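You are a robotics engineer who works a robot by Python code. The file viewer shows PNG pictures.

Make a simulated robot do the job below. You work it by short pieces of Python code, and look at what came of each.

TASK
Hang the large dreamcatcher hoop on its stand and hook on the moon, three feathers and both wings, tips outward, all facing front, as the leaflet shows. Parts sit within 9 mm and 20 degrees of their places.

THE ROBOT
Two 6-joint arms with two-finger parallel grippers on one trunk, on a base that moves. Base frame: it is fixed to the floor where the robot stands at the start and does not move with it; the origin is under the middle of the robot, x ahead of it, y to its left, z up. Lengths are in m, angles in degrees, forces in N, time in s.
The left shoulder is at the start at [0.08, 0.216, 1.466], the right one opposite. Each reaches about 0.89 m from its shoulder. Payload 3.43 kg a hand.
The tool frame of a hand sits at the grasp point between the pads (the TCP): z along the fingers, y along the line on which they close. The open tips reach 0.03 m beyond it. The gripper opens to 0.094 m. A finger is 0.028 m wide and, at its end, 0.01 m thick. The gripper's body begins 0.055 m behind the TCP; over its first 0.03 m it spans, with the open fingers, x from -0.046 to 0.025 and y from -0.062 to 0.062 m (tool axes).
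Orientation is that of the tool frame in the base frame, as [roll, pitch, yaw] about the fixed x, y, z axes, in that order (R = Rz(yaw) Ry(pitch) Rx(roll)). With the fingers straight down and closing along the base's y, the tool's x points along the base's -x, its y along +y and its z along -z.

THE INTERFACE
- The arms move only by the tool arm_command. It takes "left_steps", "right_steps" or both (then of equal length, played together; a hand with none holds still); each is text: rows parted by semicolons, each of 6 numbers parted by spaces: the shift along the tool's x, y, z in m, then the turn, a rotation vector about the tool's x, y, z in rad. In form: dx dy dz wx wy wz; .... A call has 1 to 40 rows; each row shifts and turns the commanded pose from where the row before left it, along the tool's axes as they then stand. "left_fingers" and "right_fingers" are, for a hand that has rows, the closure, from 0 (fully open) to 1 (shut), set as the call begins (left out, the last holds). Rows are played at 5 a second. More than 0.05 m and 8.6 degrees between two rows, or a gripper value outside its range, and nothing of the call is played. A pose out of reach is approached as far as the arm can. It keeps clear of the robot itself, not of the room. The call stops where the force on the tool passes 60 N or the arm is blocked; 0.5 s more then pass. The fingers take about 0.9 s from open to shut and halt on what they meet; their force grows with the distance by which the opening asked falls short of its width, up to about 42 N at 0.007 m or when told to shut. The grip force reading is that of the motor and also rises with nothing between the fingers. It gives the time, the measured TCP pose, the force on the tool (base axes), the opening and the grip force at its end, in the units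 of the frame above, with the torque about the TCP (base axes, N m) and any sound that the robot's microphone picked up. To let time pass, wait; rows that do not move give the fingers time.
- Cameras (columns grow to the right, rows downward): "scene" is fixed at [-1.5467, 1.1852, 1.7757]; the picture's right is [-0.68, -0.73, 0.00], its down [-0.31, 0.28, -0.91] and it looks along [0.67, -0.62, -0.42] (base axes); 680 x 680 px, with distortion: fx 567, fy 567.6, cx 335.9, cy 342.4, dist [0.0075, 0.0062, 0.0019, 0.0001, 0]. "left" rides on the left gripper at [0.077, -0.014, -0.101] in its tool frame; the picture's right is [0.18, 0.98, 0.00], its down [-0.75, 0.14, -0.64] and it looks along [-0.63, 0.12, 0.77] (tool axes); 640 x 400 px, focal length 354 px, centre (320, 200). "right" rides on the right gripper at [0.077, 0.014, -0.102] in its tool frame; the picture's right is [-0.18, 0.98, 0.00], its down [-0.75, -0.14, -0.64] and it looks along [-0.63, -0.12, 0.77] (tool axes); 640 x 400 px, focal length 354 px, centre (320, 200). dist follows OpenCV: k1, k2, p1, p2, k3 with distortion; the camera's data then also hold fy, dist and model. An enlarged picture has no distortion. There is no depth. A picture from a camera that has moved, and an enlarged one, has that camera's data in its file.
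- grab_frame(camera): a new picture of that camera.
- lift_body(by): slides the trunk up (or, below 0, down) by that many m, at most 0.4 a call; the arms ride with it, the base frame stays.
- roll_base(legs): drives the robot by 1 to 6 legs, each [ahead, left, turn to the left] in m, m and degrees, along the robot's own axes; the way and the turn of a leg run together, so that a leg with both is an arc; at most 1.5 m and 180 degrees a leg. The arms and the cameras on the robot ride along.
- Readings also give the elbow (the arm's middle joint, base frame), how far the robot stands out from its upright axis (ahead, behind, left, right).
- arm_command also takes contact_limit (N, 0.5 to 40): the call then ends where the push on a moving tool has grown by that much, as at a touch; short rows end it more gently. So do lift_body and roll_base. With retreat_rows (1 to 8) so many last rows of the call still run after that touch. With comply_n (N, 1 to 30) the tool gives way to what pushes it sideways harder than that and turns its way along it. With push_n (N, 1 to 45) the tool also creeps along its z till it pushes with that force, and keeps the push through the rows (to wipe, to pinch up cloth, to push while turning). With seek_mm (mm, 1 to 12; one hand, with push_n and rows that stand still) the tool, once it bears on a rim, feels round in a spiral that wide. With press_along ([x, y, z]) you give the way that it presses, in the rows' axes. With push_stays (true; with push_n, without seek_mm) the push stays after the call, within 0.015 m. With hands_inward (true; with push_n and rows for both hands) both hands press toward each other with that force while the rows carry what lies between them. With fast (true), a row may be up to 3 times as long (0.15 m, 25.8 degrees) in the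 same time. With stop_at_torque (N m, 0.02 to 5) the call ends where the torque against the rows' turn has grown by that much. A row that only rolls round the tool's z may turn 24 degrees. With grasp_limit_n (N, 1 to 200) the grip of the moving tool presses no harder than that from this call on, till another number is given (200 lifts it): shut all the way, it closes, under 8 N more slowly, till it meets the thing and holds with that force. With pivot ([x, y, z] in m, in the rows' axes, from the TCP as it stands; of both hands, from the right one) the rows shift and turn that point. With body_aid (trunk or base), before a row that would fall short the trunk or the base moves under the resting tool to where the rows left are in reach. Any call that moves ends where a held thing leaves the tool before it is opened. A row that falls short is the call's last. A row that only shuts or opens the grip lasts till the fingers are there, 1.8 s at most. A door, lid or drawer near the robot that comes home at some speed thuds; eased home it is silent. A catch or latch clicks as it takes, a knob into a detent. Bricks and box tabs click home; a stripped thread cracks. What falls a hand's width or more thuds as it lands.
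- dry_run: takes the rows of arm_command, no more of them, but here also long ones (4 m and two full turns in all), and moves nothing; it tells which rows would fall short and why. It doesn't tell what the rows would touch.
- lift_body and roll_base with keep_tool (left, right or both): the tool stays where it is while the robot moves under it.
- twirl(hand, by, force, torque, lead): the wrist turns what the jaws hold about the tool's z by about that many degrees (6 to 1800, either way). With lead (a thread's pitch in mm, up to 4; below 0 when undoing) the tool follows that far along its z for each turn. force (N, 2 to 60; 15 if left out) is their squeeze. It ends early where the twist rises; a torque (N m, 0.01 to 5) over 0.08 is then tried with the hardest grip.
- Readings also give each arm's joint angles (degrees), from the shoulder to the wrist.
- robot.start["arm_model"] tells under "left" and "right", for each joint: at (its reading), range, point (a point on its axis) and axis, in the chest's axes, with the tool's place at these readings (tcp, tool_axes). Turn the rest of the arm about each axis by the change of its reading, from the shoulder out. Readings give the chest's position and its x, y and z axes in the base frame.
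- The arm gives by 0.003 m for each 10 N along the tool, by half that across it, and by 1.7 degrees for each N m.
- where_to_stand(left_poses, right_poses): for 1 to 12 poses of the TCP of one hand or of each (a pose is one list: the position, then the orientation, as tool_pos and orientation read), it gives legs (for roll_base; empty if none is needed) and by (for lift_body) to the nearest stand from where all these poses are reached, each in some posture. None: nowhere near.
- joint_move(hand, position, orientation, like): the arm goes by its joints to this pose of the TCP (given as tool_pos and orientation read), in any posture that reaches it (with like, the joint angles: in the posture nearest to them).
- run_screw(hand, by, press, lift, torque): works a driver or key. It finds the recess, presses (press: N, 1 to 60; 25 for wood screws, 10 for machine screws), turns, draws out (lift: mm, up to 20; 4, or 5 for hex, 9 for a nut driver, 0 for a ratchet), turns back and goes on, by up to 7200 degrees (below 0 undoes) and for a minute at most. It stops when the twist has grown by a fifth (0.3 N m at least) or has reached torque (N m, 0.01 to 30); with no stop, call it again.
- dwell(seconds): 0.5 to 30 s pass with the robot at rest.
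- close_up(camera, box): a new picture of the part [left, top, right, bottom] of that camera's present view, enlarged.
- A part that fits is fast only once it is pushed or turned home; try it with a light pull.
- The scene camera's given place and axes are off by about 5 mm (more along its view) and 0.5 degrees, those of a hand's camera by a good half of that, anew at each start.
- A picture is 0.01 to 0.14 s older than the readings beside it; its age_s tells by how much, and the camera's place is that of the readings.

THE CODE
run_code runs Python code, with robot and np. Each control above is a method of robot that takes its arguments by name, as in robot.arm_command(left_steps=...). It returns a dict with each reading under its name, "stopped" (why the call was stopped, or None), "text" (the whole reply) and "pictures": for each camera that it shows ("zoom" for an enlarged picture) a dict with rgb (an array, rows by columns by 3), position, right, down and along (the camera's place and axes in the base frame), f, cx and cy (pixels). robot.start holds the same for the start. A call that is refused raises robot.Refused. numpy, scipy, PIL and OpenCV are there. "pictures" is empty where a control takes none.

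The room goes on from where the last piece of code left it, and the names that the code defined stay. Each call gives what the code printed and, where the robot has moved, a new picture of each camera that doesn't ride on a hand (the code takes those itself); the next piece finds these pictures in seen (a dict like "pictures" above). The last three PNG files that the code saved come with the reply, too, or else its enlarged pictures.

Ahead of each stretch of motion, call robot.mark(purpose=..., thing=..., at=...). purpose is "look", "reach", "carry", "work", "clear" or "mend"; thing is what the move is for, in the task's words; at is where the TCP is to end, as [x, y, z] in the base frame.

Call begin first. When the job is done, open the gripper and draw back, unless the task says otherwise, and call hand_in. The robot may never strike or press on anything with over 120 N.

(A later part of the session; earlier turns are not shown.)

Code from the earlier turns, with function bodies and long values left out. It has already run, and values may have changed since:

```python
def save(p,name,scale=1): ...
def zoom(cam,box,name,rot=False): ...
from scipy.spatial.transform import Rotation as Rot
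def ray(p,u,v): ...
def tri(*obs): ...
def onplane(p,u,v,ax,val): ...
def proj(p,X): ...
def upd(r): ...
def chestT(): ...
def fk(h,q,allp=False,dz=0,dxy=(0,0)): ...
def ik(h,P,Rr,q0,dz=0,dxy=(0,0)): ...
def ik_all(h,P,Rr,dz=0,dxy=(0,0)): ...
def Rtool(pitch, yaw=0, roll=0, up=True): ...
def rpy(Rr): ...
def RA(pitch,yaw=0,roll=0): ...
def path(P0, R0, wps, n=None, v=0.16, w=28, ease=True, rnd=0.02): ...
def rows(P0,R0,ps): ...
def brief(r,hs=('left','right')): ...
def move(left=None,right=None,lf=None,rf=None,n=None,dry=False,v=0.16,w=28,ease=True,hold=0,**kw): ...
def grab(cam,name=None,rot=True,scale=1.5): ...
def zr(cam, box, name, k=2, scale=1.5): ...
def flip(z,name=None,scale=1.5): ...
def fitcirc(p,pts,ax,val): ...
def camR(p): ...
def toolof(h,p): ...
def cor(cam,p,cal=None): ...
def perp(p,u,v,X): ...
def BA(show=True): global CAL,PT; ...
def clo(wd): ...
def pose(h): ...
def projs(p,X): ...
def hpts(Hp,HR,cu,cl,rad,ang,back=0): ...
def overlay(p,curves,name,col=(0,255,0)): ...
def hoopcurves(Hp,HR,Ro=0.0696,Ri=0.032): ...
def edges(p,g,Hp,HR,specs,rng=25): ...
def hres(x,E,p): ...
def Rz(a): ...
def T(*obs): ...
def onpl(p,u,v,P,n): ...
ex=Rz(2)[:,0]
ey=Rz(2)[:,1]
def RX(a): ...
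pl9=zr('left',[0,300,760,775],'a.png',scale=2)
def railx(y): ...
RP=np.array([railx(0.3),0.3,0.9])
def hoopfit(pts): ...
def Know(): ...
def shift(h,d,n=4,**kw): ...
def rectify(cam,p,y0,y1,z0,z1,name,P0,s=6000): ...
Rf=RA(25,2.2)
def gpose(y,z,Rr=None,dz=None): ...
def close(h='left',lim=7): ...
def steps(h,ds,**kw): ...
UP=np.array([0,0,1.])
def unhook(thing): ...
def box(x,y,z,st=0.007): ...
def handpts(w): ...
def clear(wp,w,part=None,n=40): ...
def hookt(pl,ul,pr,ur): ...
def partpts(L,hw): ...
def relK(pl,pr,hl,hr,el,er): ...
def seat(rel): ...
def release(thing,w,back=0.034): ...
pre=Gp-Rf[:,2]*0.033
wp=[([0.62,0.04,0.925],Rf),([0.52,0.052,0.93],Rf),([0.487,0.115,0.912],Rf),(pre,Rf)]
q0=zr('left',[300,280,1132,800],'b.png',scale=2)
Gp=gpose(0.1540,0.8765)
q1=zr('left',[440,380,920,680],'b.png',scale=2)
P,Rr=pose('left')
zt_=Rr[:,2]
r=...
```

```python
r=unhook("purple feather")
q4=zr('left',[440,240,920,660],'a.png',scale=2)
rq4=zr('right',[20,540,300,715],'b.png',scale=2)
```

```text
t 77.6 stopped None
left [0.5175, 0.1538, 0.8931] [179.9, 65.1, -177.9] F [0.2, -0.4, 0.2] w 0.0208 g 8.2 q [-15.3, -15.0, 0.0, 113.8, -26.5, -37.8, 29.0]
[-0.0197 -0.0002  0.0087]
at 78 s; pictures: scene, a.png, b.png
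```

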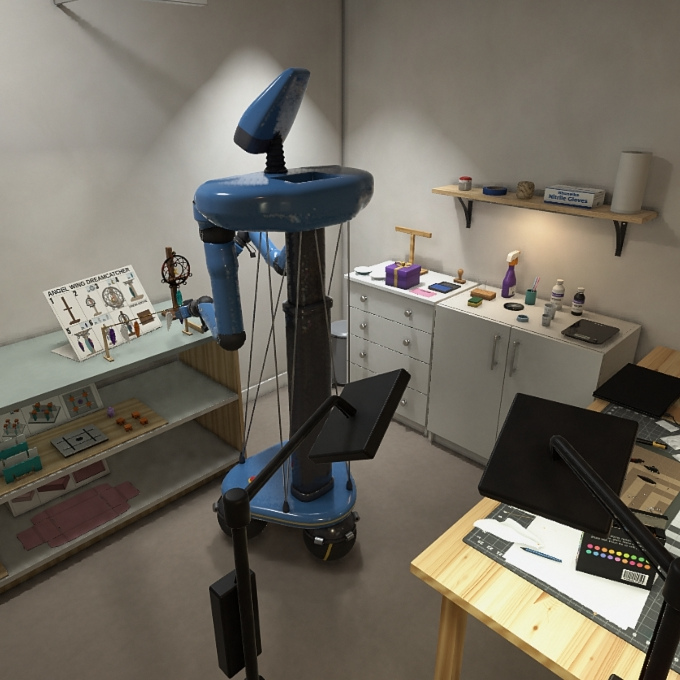

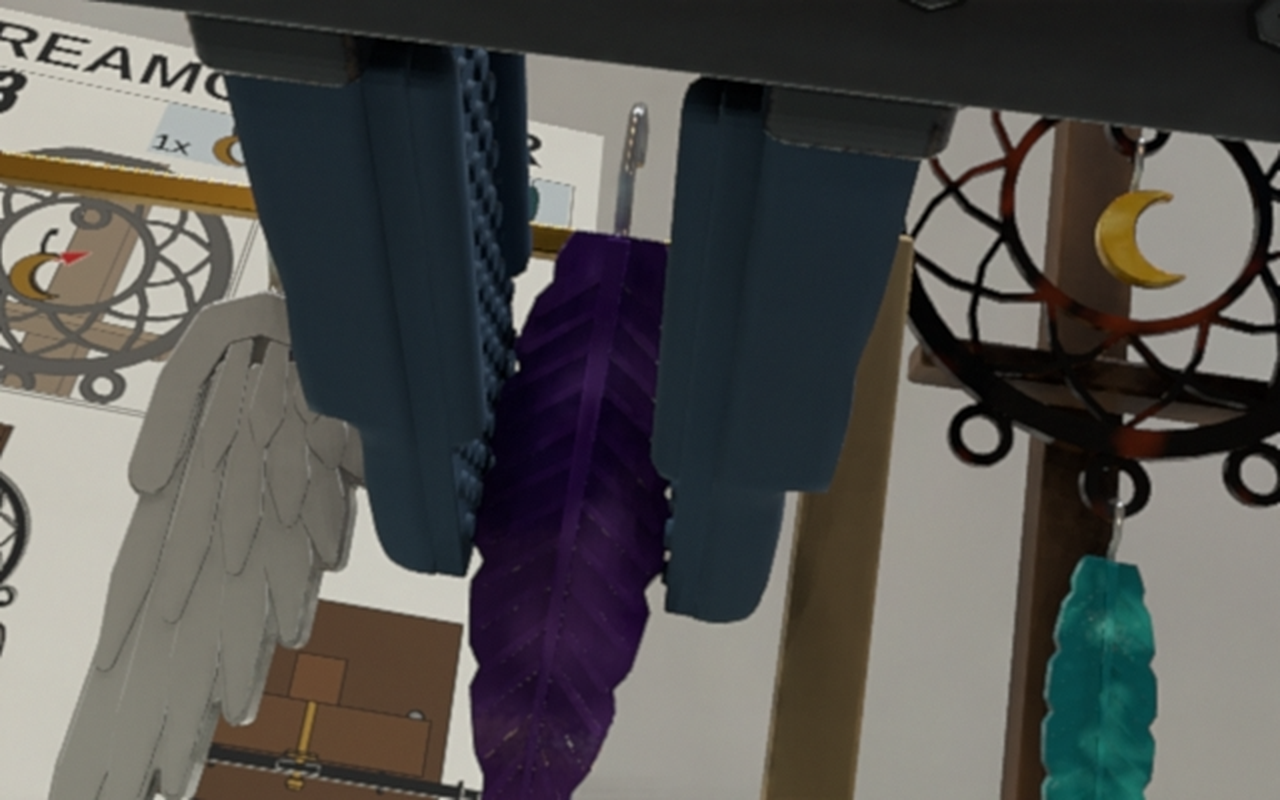

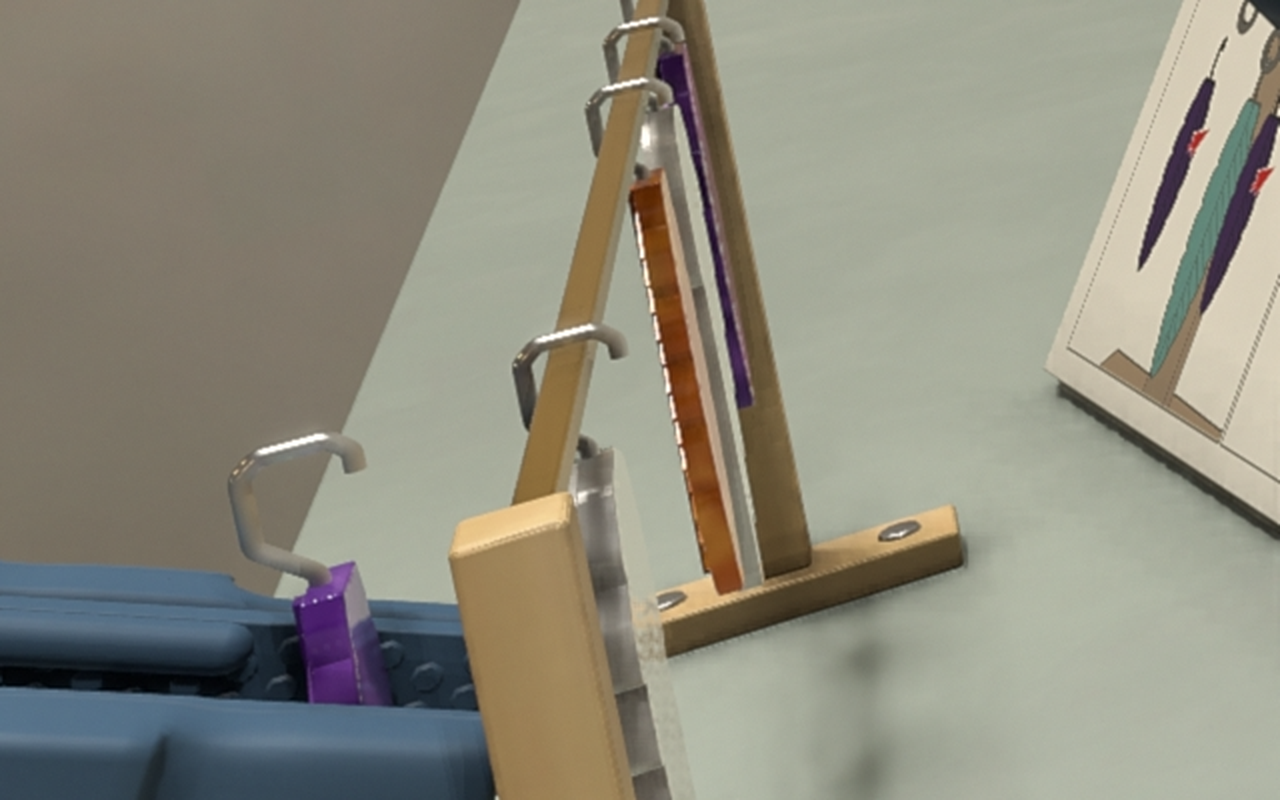

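```python
K_t=hookt(q4,(638,112),rq4,(258,458));print(K_t)
Pc,Rc=pose('left')
Rt=Rot.from_rotvec(ex*np.radians(4)).as_matrix()@Rc
HOLE={k:PT['h'+k]+[0,-0.0003,0.001] for k in('L','L2','C','R2','R')}
Ppre=HOLE['L2']+UP*0.0013-ex*0.018-Rt@K_t;print(Ppre)
wp=[([0.497,0.142,0.908],Rc),([0.493,0.09,0.935],Rc),([0.545,0.055,0.95],Rc),([0.655,0.068,0.928],Rt),(Ppre,Rt)]
clear(wp,0.021,partpts(0.085,0.011))
move(left=wp,dry=True)
```

```text
hook corner (array([0.5338, 0.1547, 0.9245]), [0.0006, 0.0006])
[-0.0357  0.0003  0.0026]
[0.7156 0.0797 0.9069]
('fing', 'postR') (np.float64(0.003), [0.517, 0.153, 0.895])
('fing', 'rail') (np.float64(0.0), [0.519, 0.154, 0.894])
('part', 'rail') (np.float64(0.0), [0.519, 0.154, 0.894])
('wrist', 'postR') (np.float64(0.0074), [0.658, 0.068, 0.927])
('wrist', 'rail') (np.float64(0.0114), [0.678, 0.072, 0.921])
('fing', 'hoop') (np.float64(0.0093), [0.713, 0.079, 0.908])
('part', 'hoop') (np.float64(0.0109), [0.716, 0.08, 0.907])
14 every row is in reach
at 78 s; pictures: scene
```

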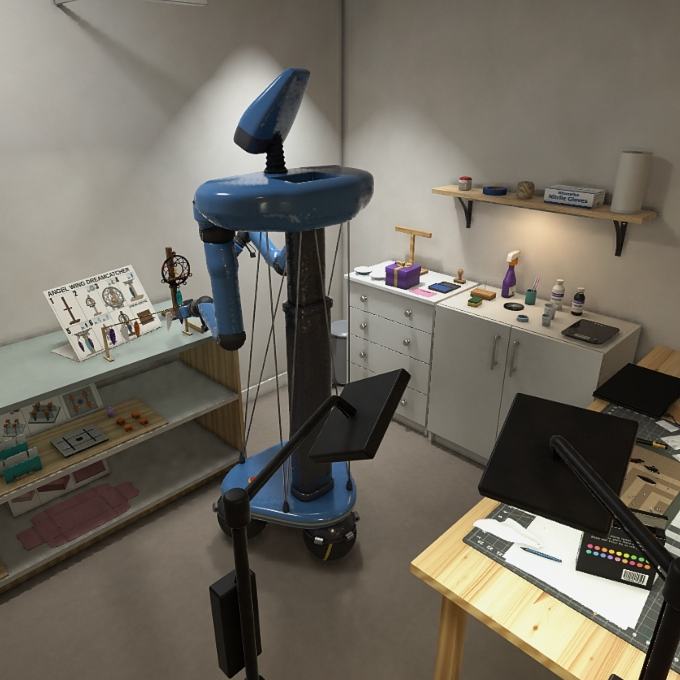

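```python
wp=[([0.498,0.146,0.906],Rc),([0.493,0.09,0.938],Rc),([0.545,0.055,0.955],Rc),([0.655,0.062,0.936],Rt),(Ppre,Rt)]
robot.mark(purpose="carry",thing="purple feather",at=Ppre.tolist())
r=move(left=wp,n=18)
q5=zr('left',[440,240,920,540],'a.png',scale=2)
rq5=zr('right',[470,490,710,640],'b.png',scale=2)
```

```text
t 81.8 stopped None
left [0.7145, 0.0787, 0.9068] [170.7, 64.8, 173.8] F [0.3, 0.4, 0.7] w 0.0208 g 9.1 q [-18.4, 19.0, 0.0, 77.2, -34.6, -38.2, 34.0]
at 82 s; pictures: scene, a.png, b.png
```

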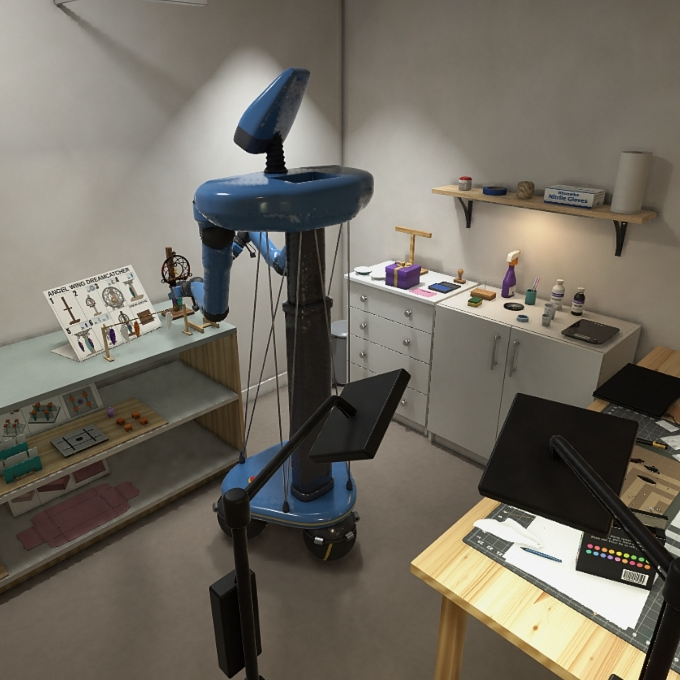

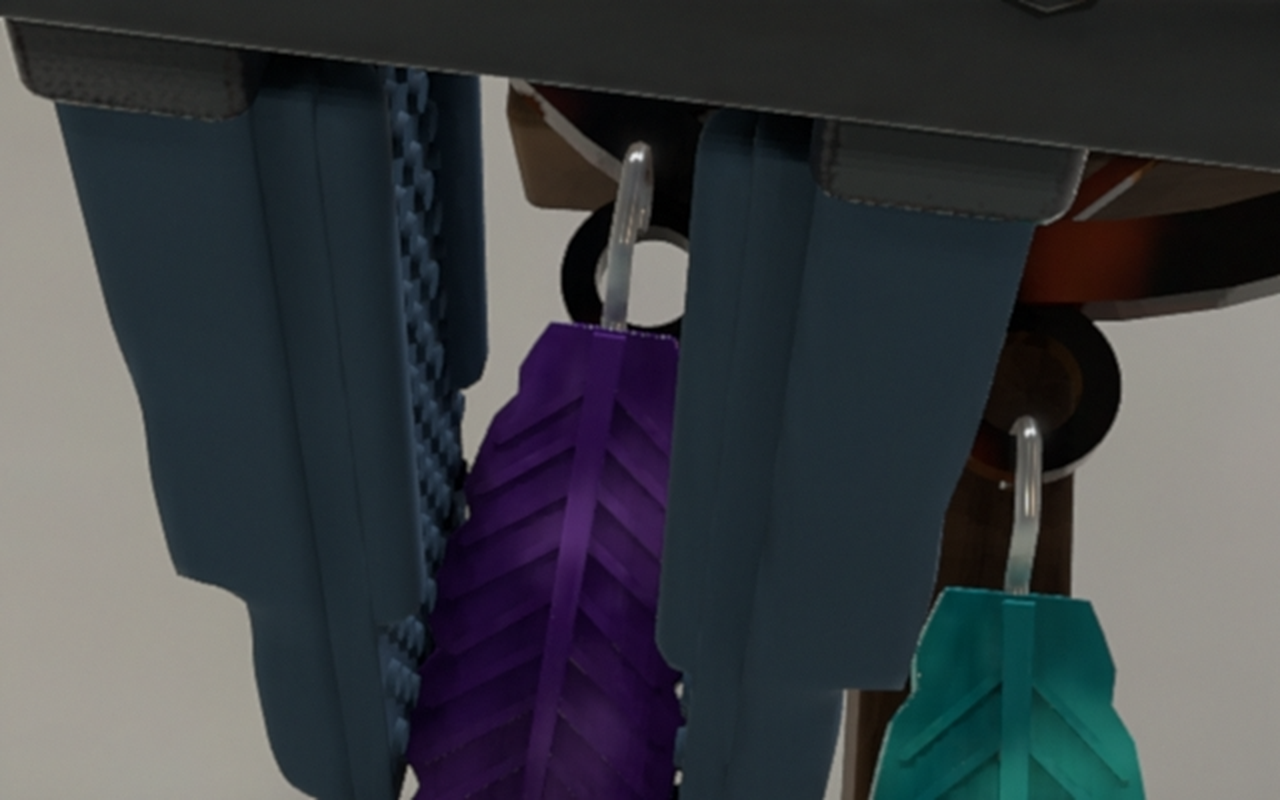

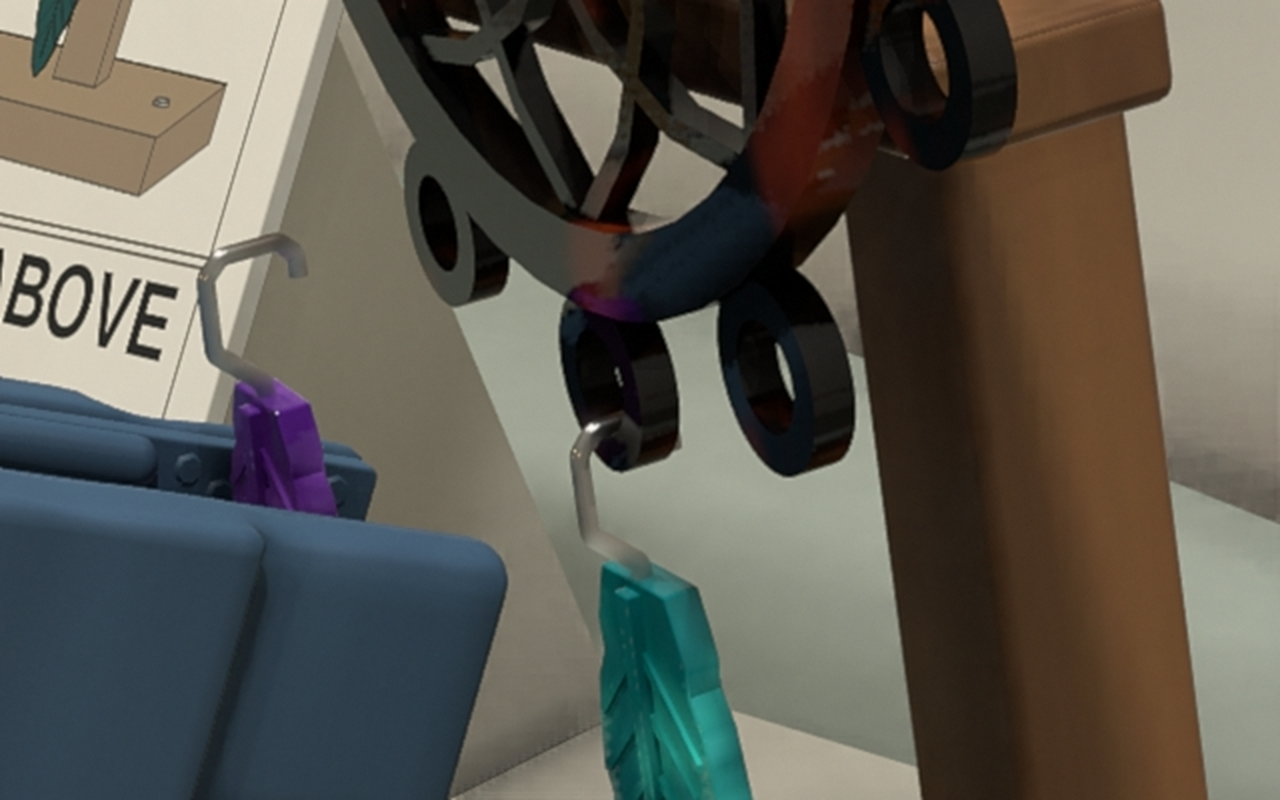

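```python
rel=relK(q5,rq5,(638,155),(221,259),(649,277),(438,222))
def thread(rel,thing,maxlat=0.0035):
    d=ex*0.0028+UP*0.0012-rel;lat=d-ex*(d@ex);print(d,lat)
    if np.linalg.norm(lat)>maxlat: return
    P,Rr=pose('left')
    robot.mark(purpose="carry",thing=thing,at=(P+d).tolist())
    return move(left=[(P+lat+ex*(d@ex-0.012),Rr),(P+d,Rr)],n=8,contact_limit=2)
r=thread(rel,"purple feather")
q6=zr('left',[440,240,1000,660],'a.png',scale=2)
rq6=zr('right',[470,490,710,640],'b.png',scale=2)
```

```text
hook (array([0.7293, 0.078 , 0.9387]), [0.0008, 0.0008]) eye (array([0.752 , 0.0783, 0.9363]), [0.001, 0.001]) K rel (along,left,up) mm [-19.8   0.4   2.4]
[ 0.0226  0.0004 -0.0012] [ 0.     -0.0004 -0.0012]
t 83.9 stopped None
left [0.7388, 0.0786, 0.9052] [170.7, 64.8, 173.8] F [0.0, -0.5, -0.1] w 0.0208 g 8.9 q [-17.6, 23.1, 0.0, 70.7, -35.4, -35.7, 35.2]
at 84 s; pictures: scene, a.png, b.png
```

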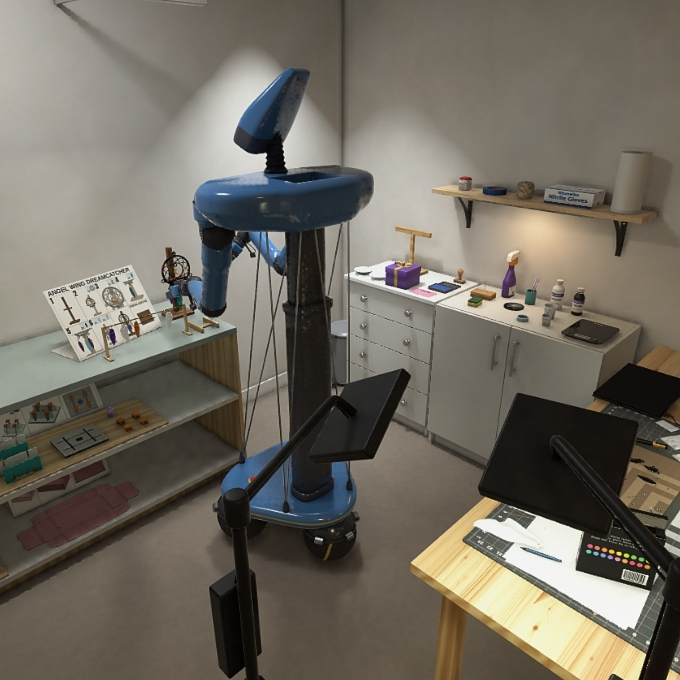

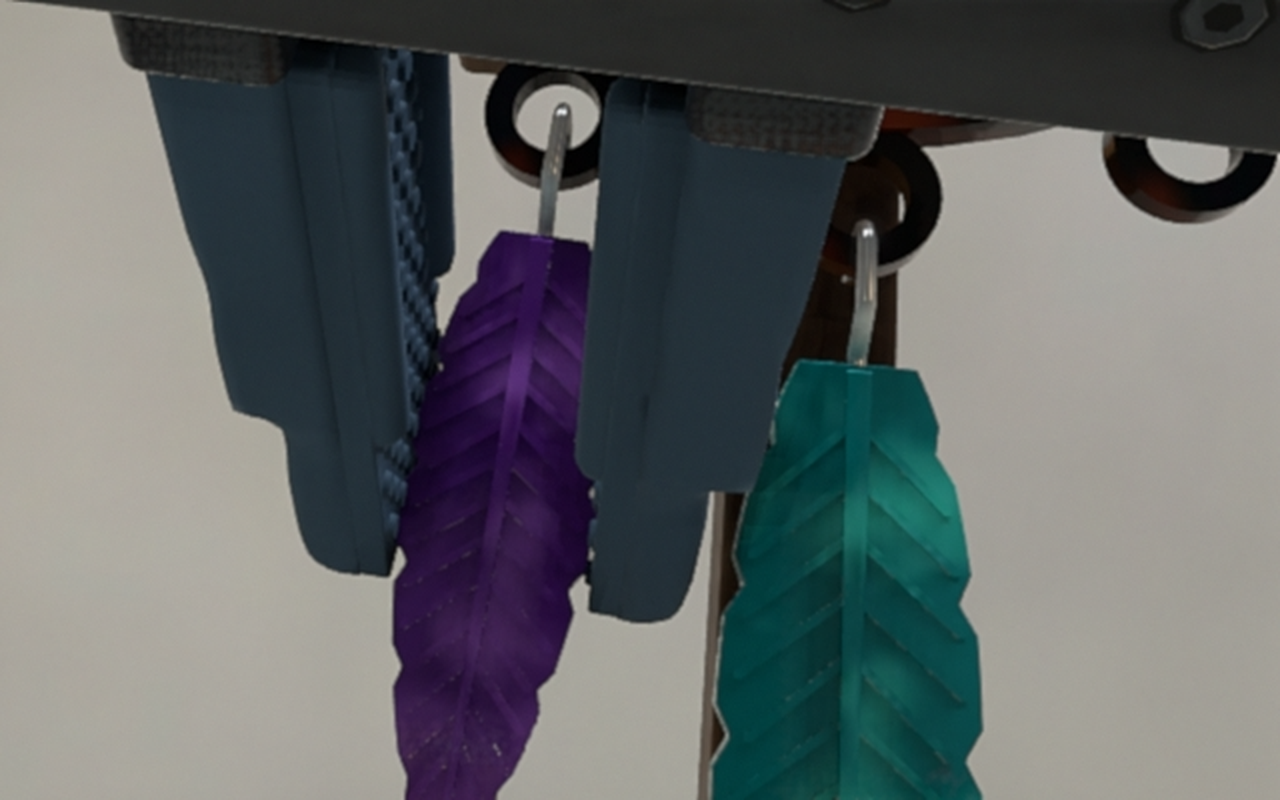

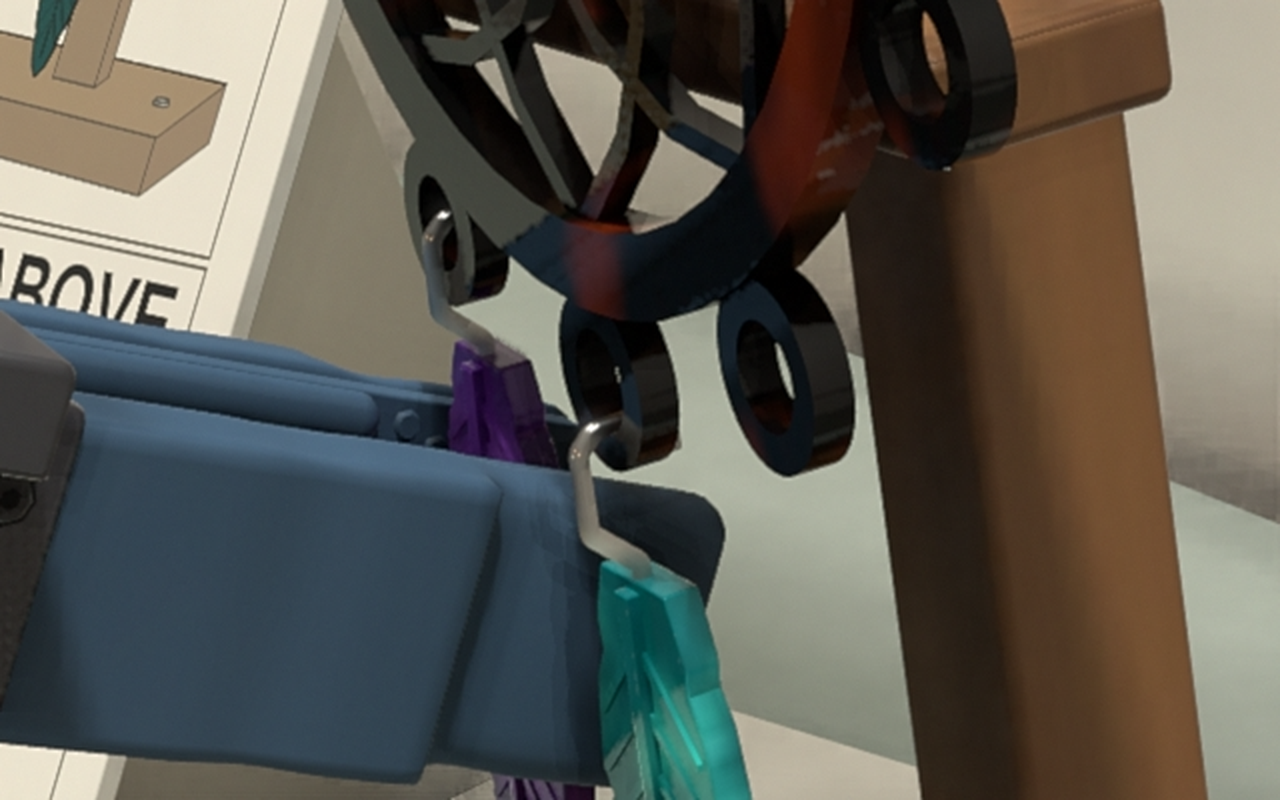

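```python
rel=relK(q6,rq6,(562,112),(444,219),(559,112),(438,222))
r=seat(rel)
rq7=zr('right',[470,490,710,640],'b.png',scale=2)
P,Rr=pose('left')
robot.mark(purpose="clear",thing="purple feather",at=(P-Rr[:,2]*0.034).tolist())
r=upd(robot.arm_command(left_steps='0 0 0 0 0 0',left_fingers=clo(0.031)));brief(r,('left',))
q8=zr('left',[440,240,1000,660],'a.png',scale=2)
rq8=zr('right',[470,490,710,640],'c.png',scale=2)
```

```text
hook (array([0.7524, 0.078 , 0.9373]), [0.0003, 0.0003]) eye (array([0.7518, 0.0783, 0.937 ]), [0.0003, 0.0003]) K rel (along,left,up) mm [ 3.5 -0.3  0.2]
[-0.0012  0.0001 -0.0032]
t 85.0 stopped None
left [0.7364, 0.0801, 0.9011] [170.7, 64.8, 173.8] F [0.9, -0.2, 0.0] w 0.0208 g 8.2 q [-17.6, 22.9, 0.0, 70.5, -35.8, -35.3, 35.6]
t 85.8 stopped None
left [0.7366, 0.0805, 0.9009] [170.7, 64.8, 173.8] F [0.2, 0.4, 0.2] w 0.0309 g 0.1 q [-17.5, 22.9, 0.0, 70.4, -35.8, -35.3, 35.6]
at 86 s; pictures: scene, b.png, a.png, c.png
```

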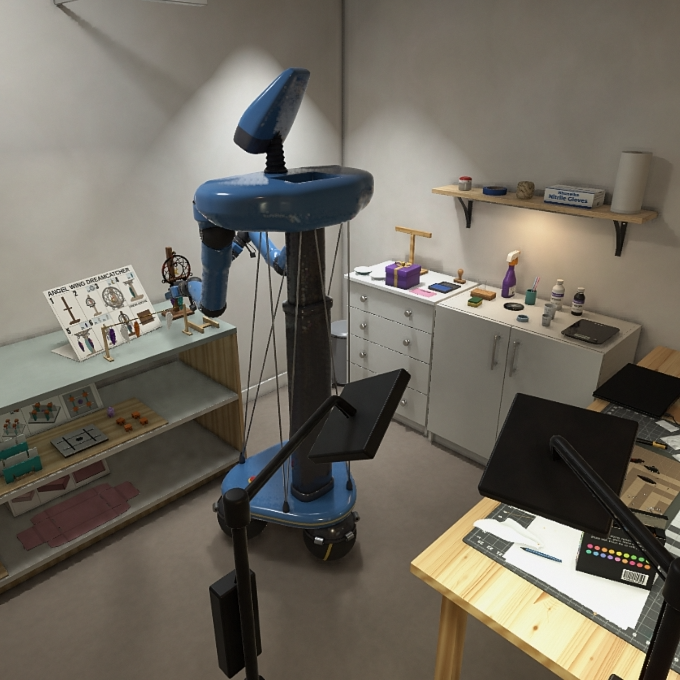

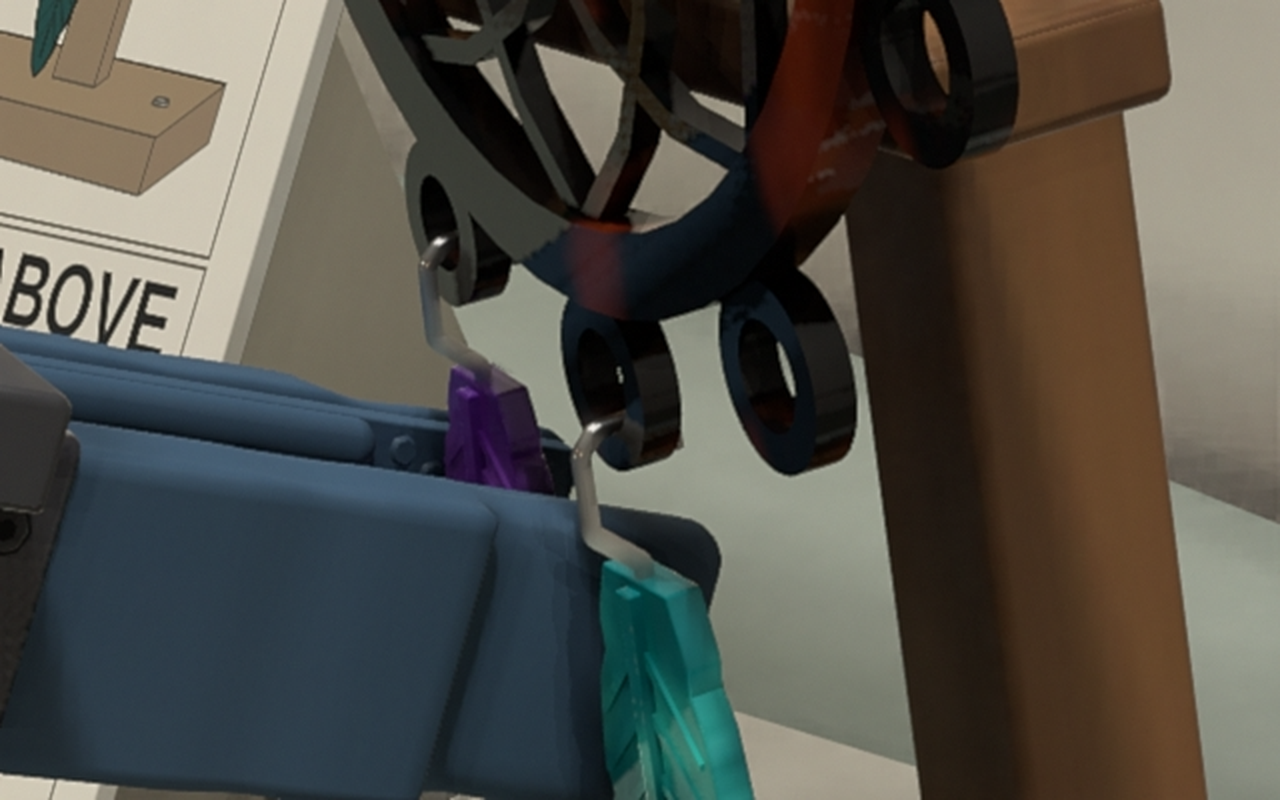

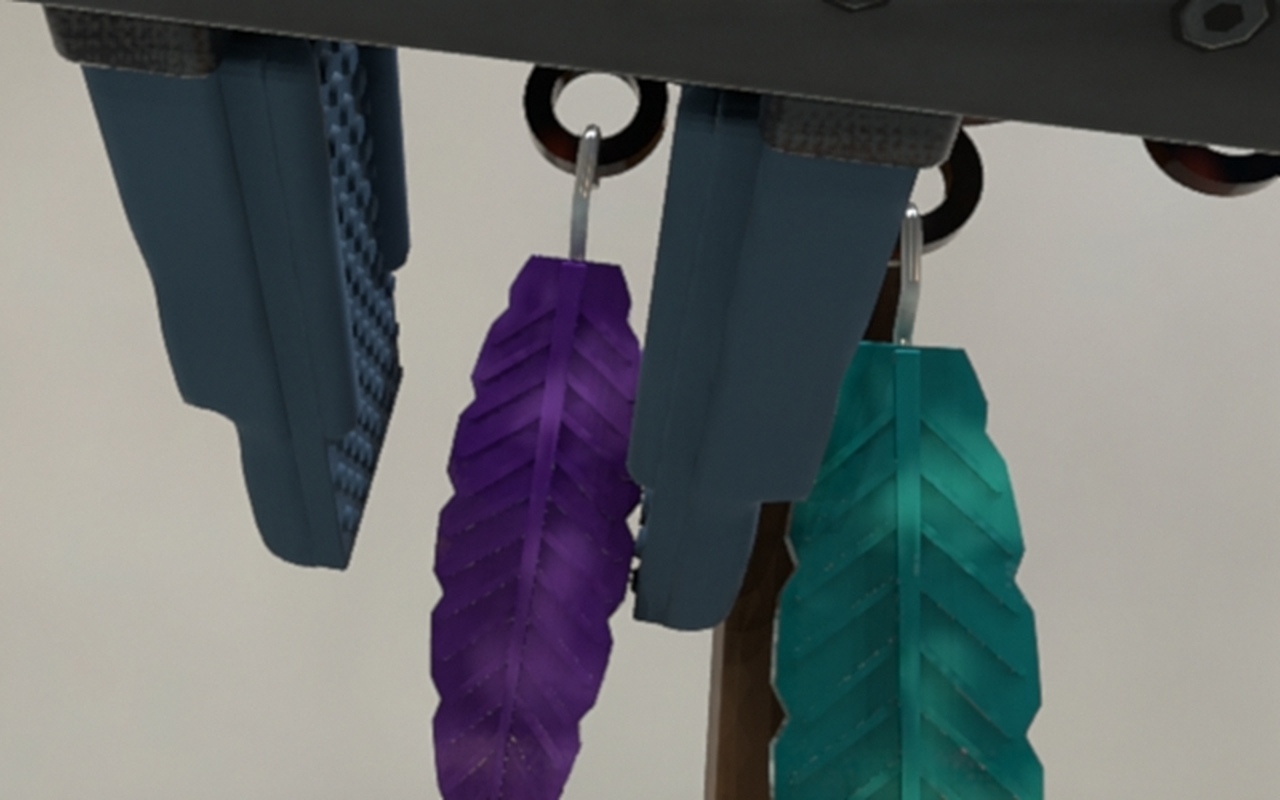

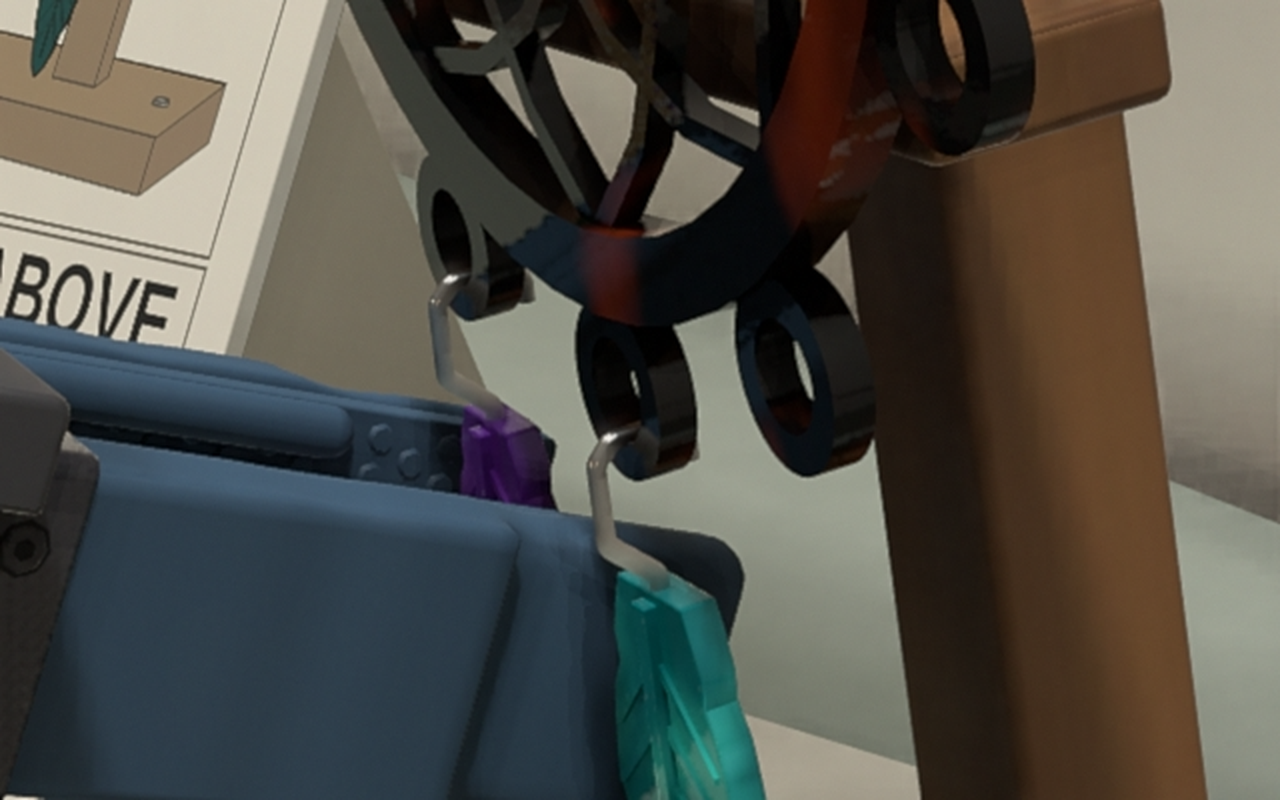

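```python
P,Rr=pose('left');zt_=Rr[:,2]
r=steps('left',[-ey*0.0015-zt_*0.0005,-ey*0.0008-zt_*0.003,-zt_*0.005,-zt_*0.006,-zt_*0.007,-zt_*0.007,-zt_*0.005],contact_limit=2)
q9=zr('left',[300,280,1132,800],'b.png',scale=1.5)
rq9=zr('right',[400,420,900,800],'c.png',scale=1.5)
rectify('left',pl9,0.36,0.49,0.81,0.925,'a.png',RP-0.002*ex,s=8000)
```

```text
t 88.1 stopped None
left [0.706, 0.0735, 0.9161] [170.7, 64.8, 173.8] F [0.4, 0.1, 0.6] w 0.0309 g 0.0 q [-19.4, 18.0, 0.0, 80.2, -34.2, -40.4, 33.4]
at 88 s; pictures: scene, b.png, c.png, a.png
```

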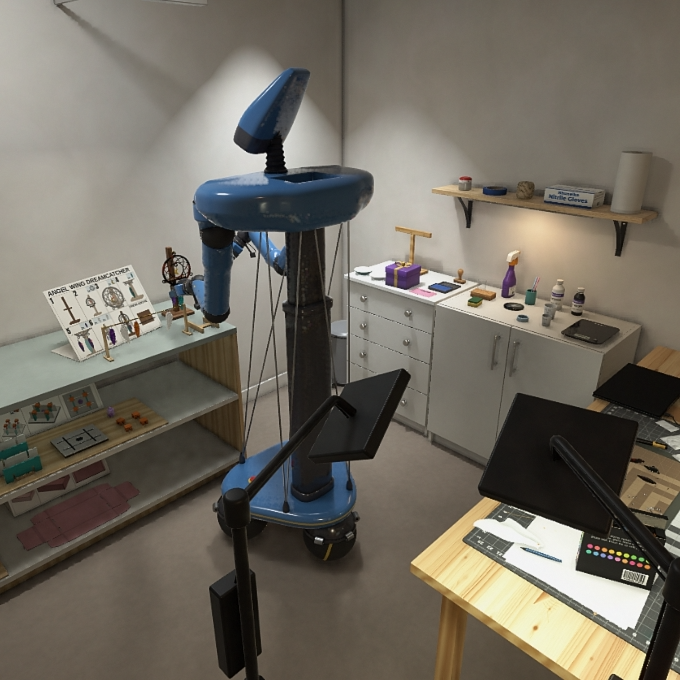

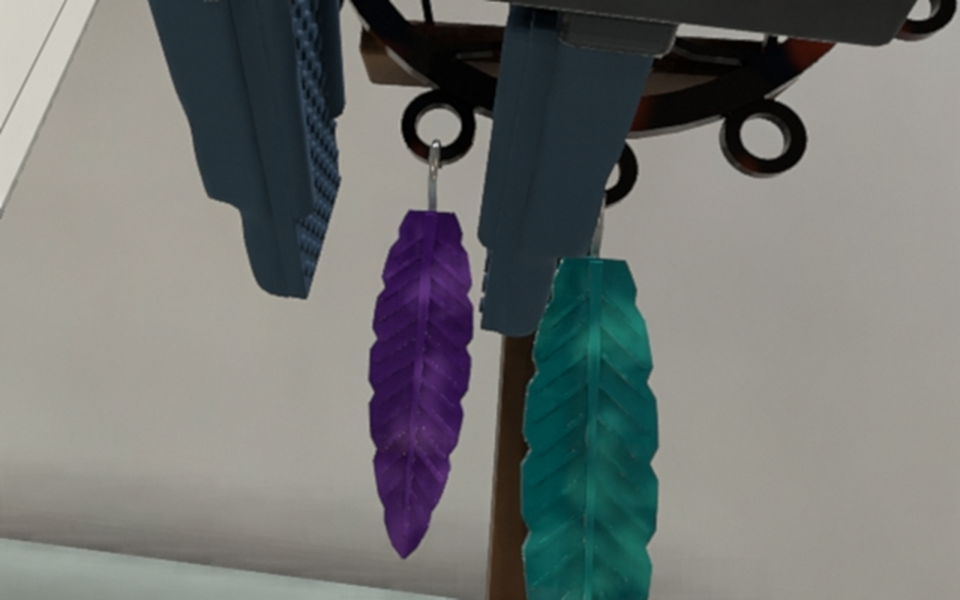

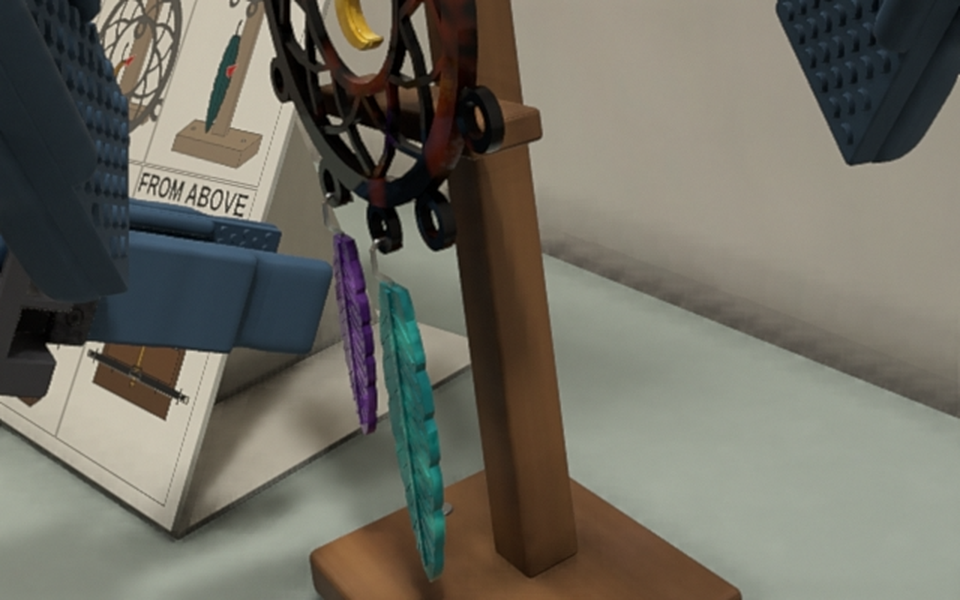

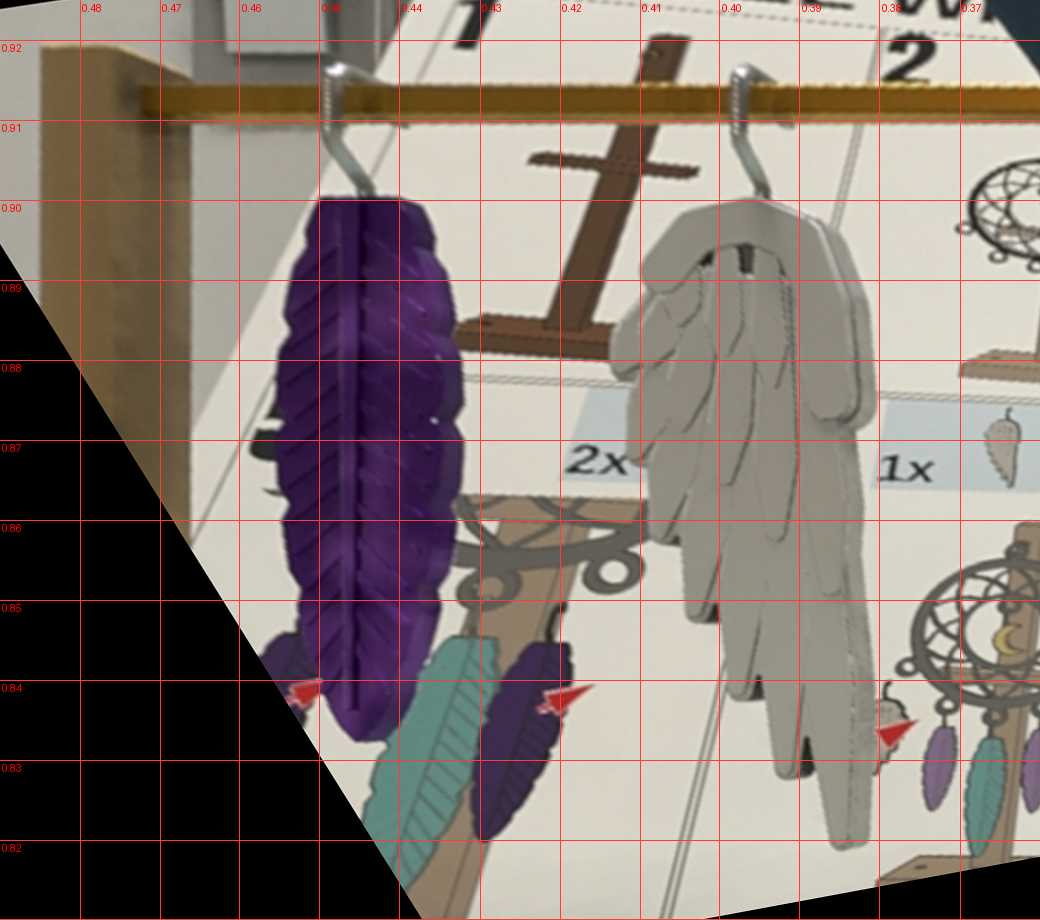

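```python
Gp=gpose(0.4465,0.8765);pre=Gp-Rf[:,2]*0.028;print(Gp,pre)
wp=[([0.635,0.062,0.95],Rf),([0.53,0.085,0.968],Rf),([0.478,0.24,0.945],Rf),([0.474,0.41,0.912],Rf),(pre,Rf)]
clear(wp,0.031)
move(left=wp,dry=True,v=0.2)
```

```text
[0.527  0.4458 0.8847] [0.5017 0.4448 0.8966]
('fing', 'hoop') (np.float64(0.0096), [0.706, 0.074, 0.917])
('fing', 'postL') (np.float64(0.0033), [0.502, 0.445, 0.897])
('fing', 'rail') (np.float64(0.0022), [0.502, 0.445, 0.897])
19 every row is in reach
at 88 s; pictures: scene
```

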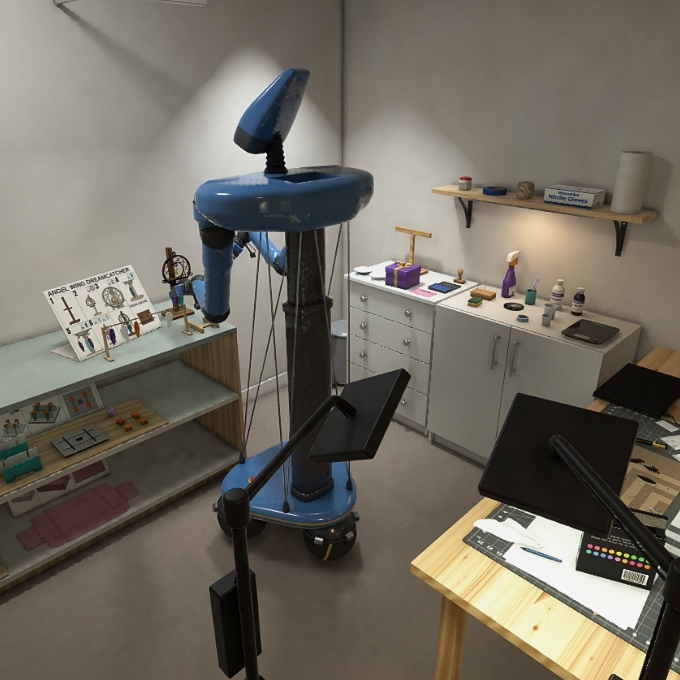

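```python
pre=Gp-Rf[:,2]*0.030;wp[-1]=(pre,Rf)
robot.mark(purpose="reach",thing="second purple feather",at=pre.tolist())
r=move(left=wp,n=23,lf=clo(0.027))
u0=zr('left',[300,280,1132,800],'b.png',scale=2)
rectify('left',u0,0.37,0.50,0.815,0.925,'a.png',RP-0.002*ex,s=8000)
print(pose('left')[0],rpy(pose('left')[1]@RA(25,0).T))
```

```text
t 92.9 stopped None
left [0.4996, 0.4446, 0.8981] [179.3, 65.0, -178.2] F [0.1, 0.4, -0.1] w 0.0278 g 0.1 q [43.5, -5.4, 0.0, 106.1, 47.7, -53.6, -53.5]
[0.4991 0.4445 0.8992] [ 0.2836 -0.0751  2.3987]
at 93 s; pictures: scene, b.png, a.png
```

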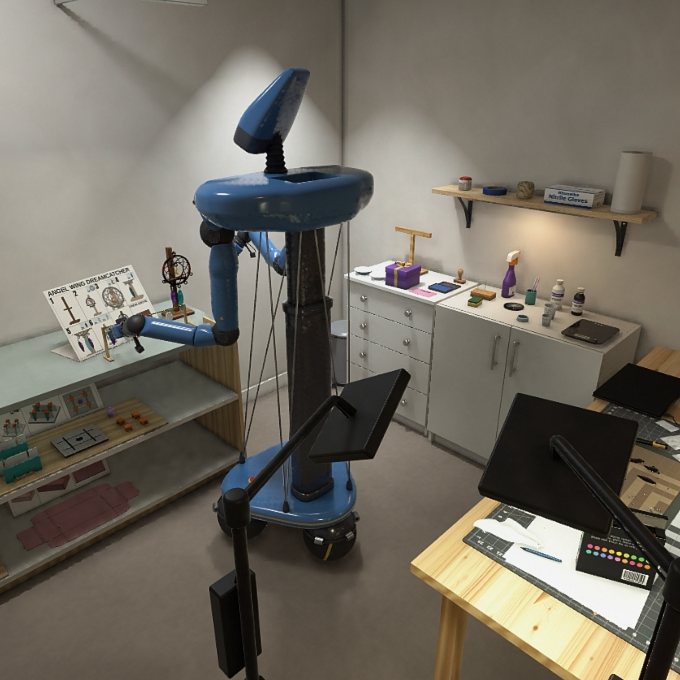

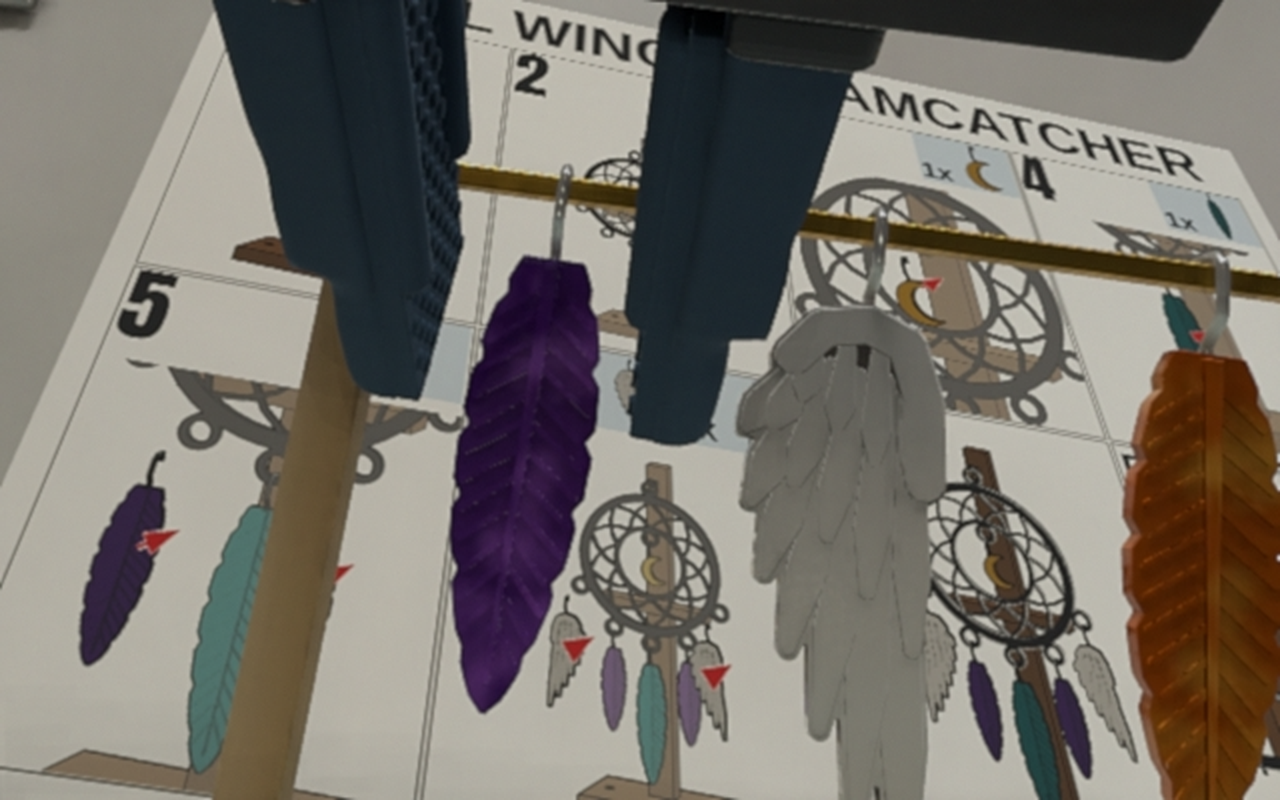

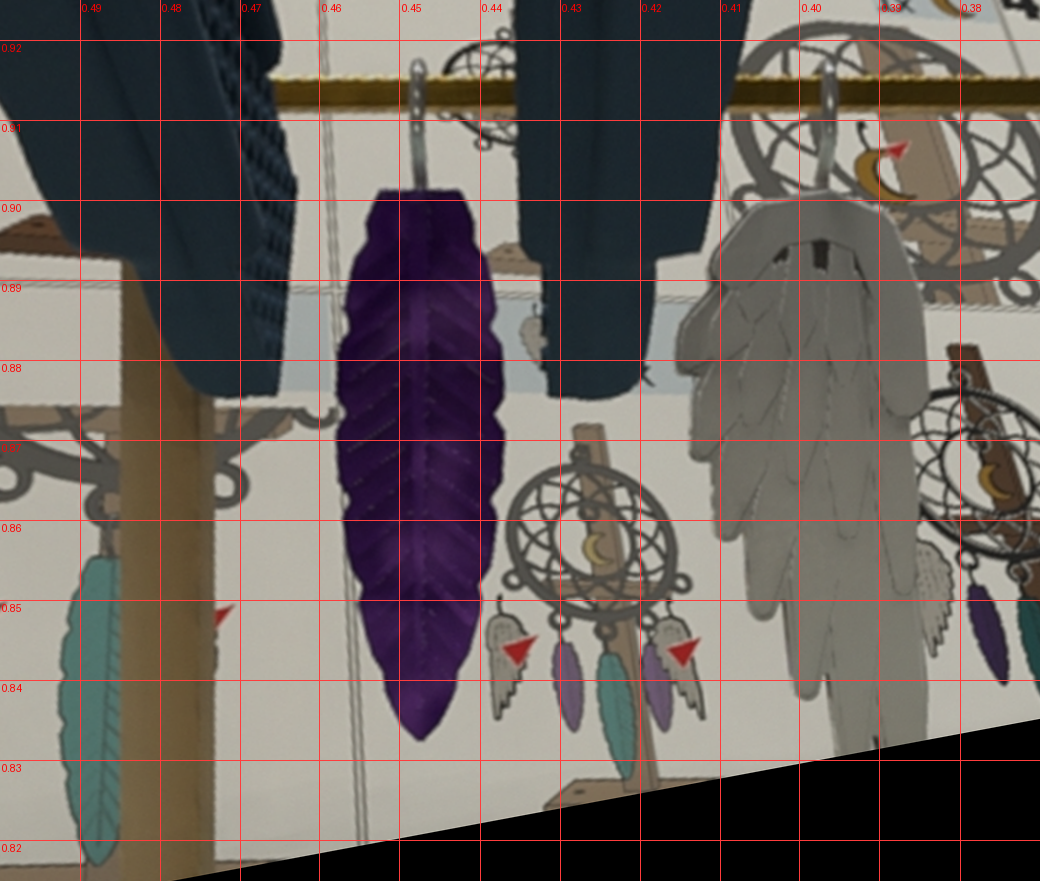

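```python
P,Rr=pose('left');zt_=Rr[:,2]
robot.mark(purpose="reach",thing="second purple feather",at=(P+zt_*0.0308).tolist())
r=steps('left',[zt_*0.004+ey*0.0003,zt_*0.005,zt_*0.005,zt_*0.005,zt_*0.005,zt_*0.004,zt_*0.0028],contact_limit=2)
print(pose('left')[0],Gp)
u1=zr('left',[440,240,920,660],'c.png',scale=1.5)
if r['stopped'] is None: r=close()
u2=zr('left',[440,240,920,660],'a.png',scale=2)
ru2=zr('right',[20,480,300,655],'b.png',scale=2)
```

```text
t 94.8 stopped None
left [0.5286, 0.4474, 0.8866] [179.2, 64.9, -178.2] F [0.3, -0.2, 0.5] w 0.0278 g 0.0 q [40.4, -2.1, 0.0, 100.4, 46.8, -49.6, -53.1]
[0.5283 0.4456 0.8862] [0.527  0.4458 0.8847]
t 96.6 stopped None
left [0.529, 0.4475, 0.8863] [179.3, 65.0, -178.2] F [-0.2, 0.3, 0.2] w 0.0211 g 8.9 q [40.3, -2.1, 0.0, 100.3, 46.7, -49.6, -53.0]
at 97 s; pictures: scene, c.png, a.png, b.png
```

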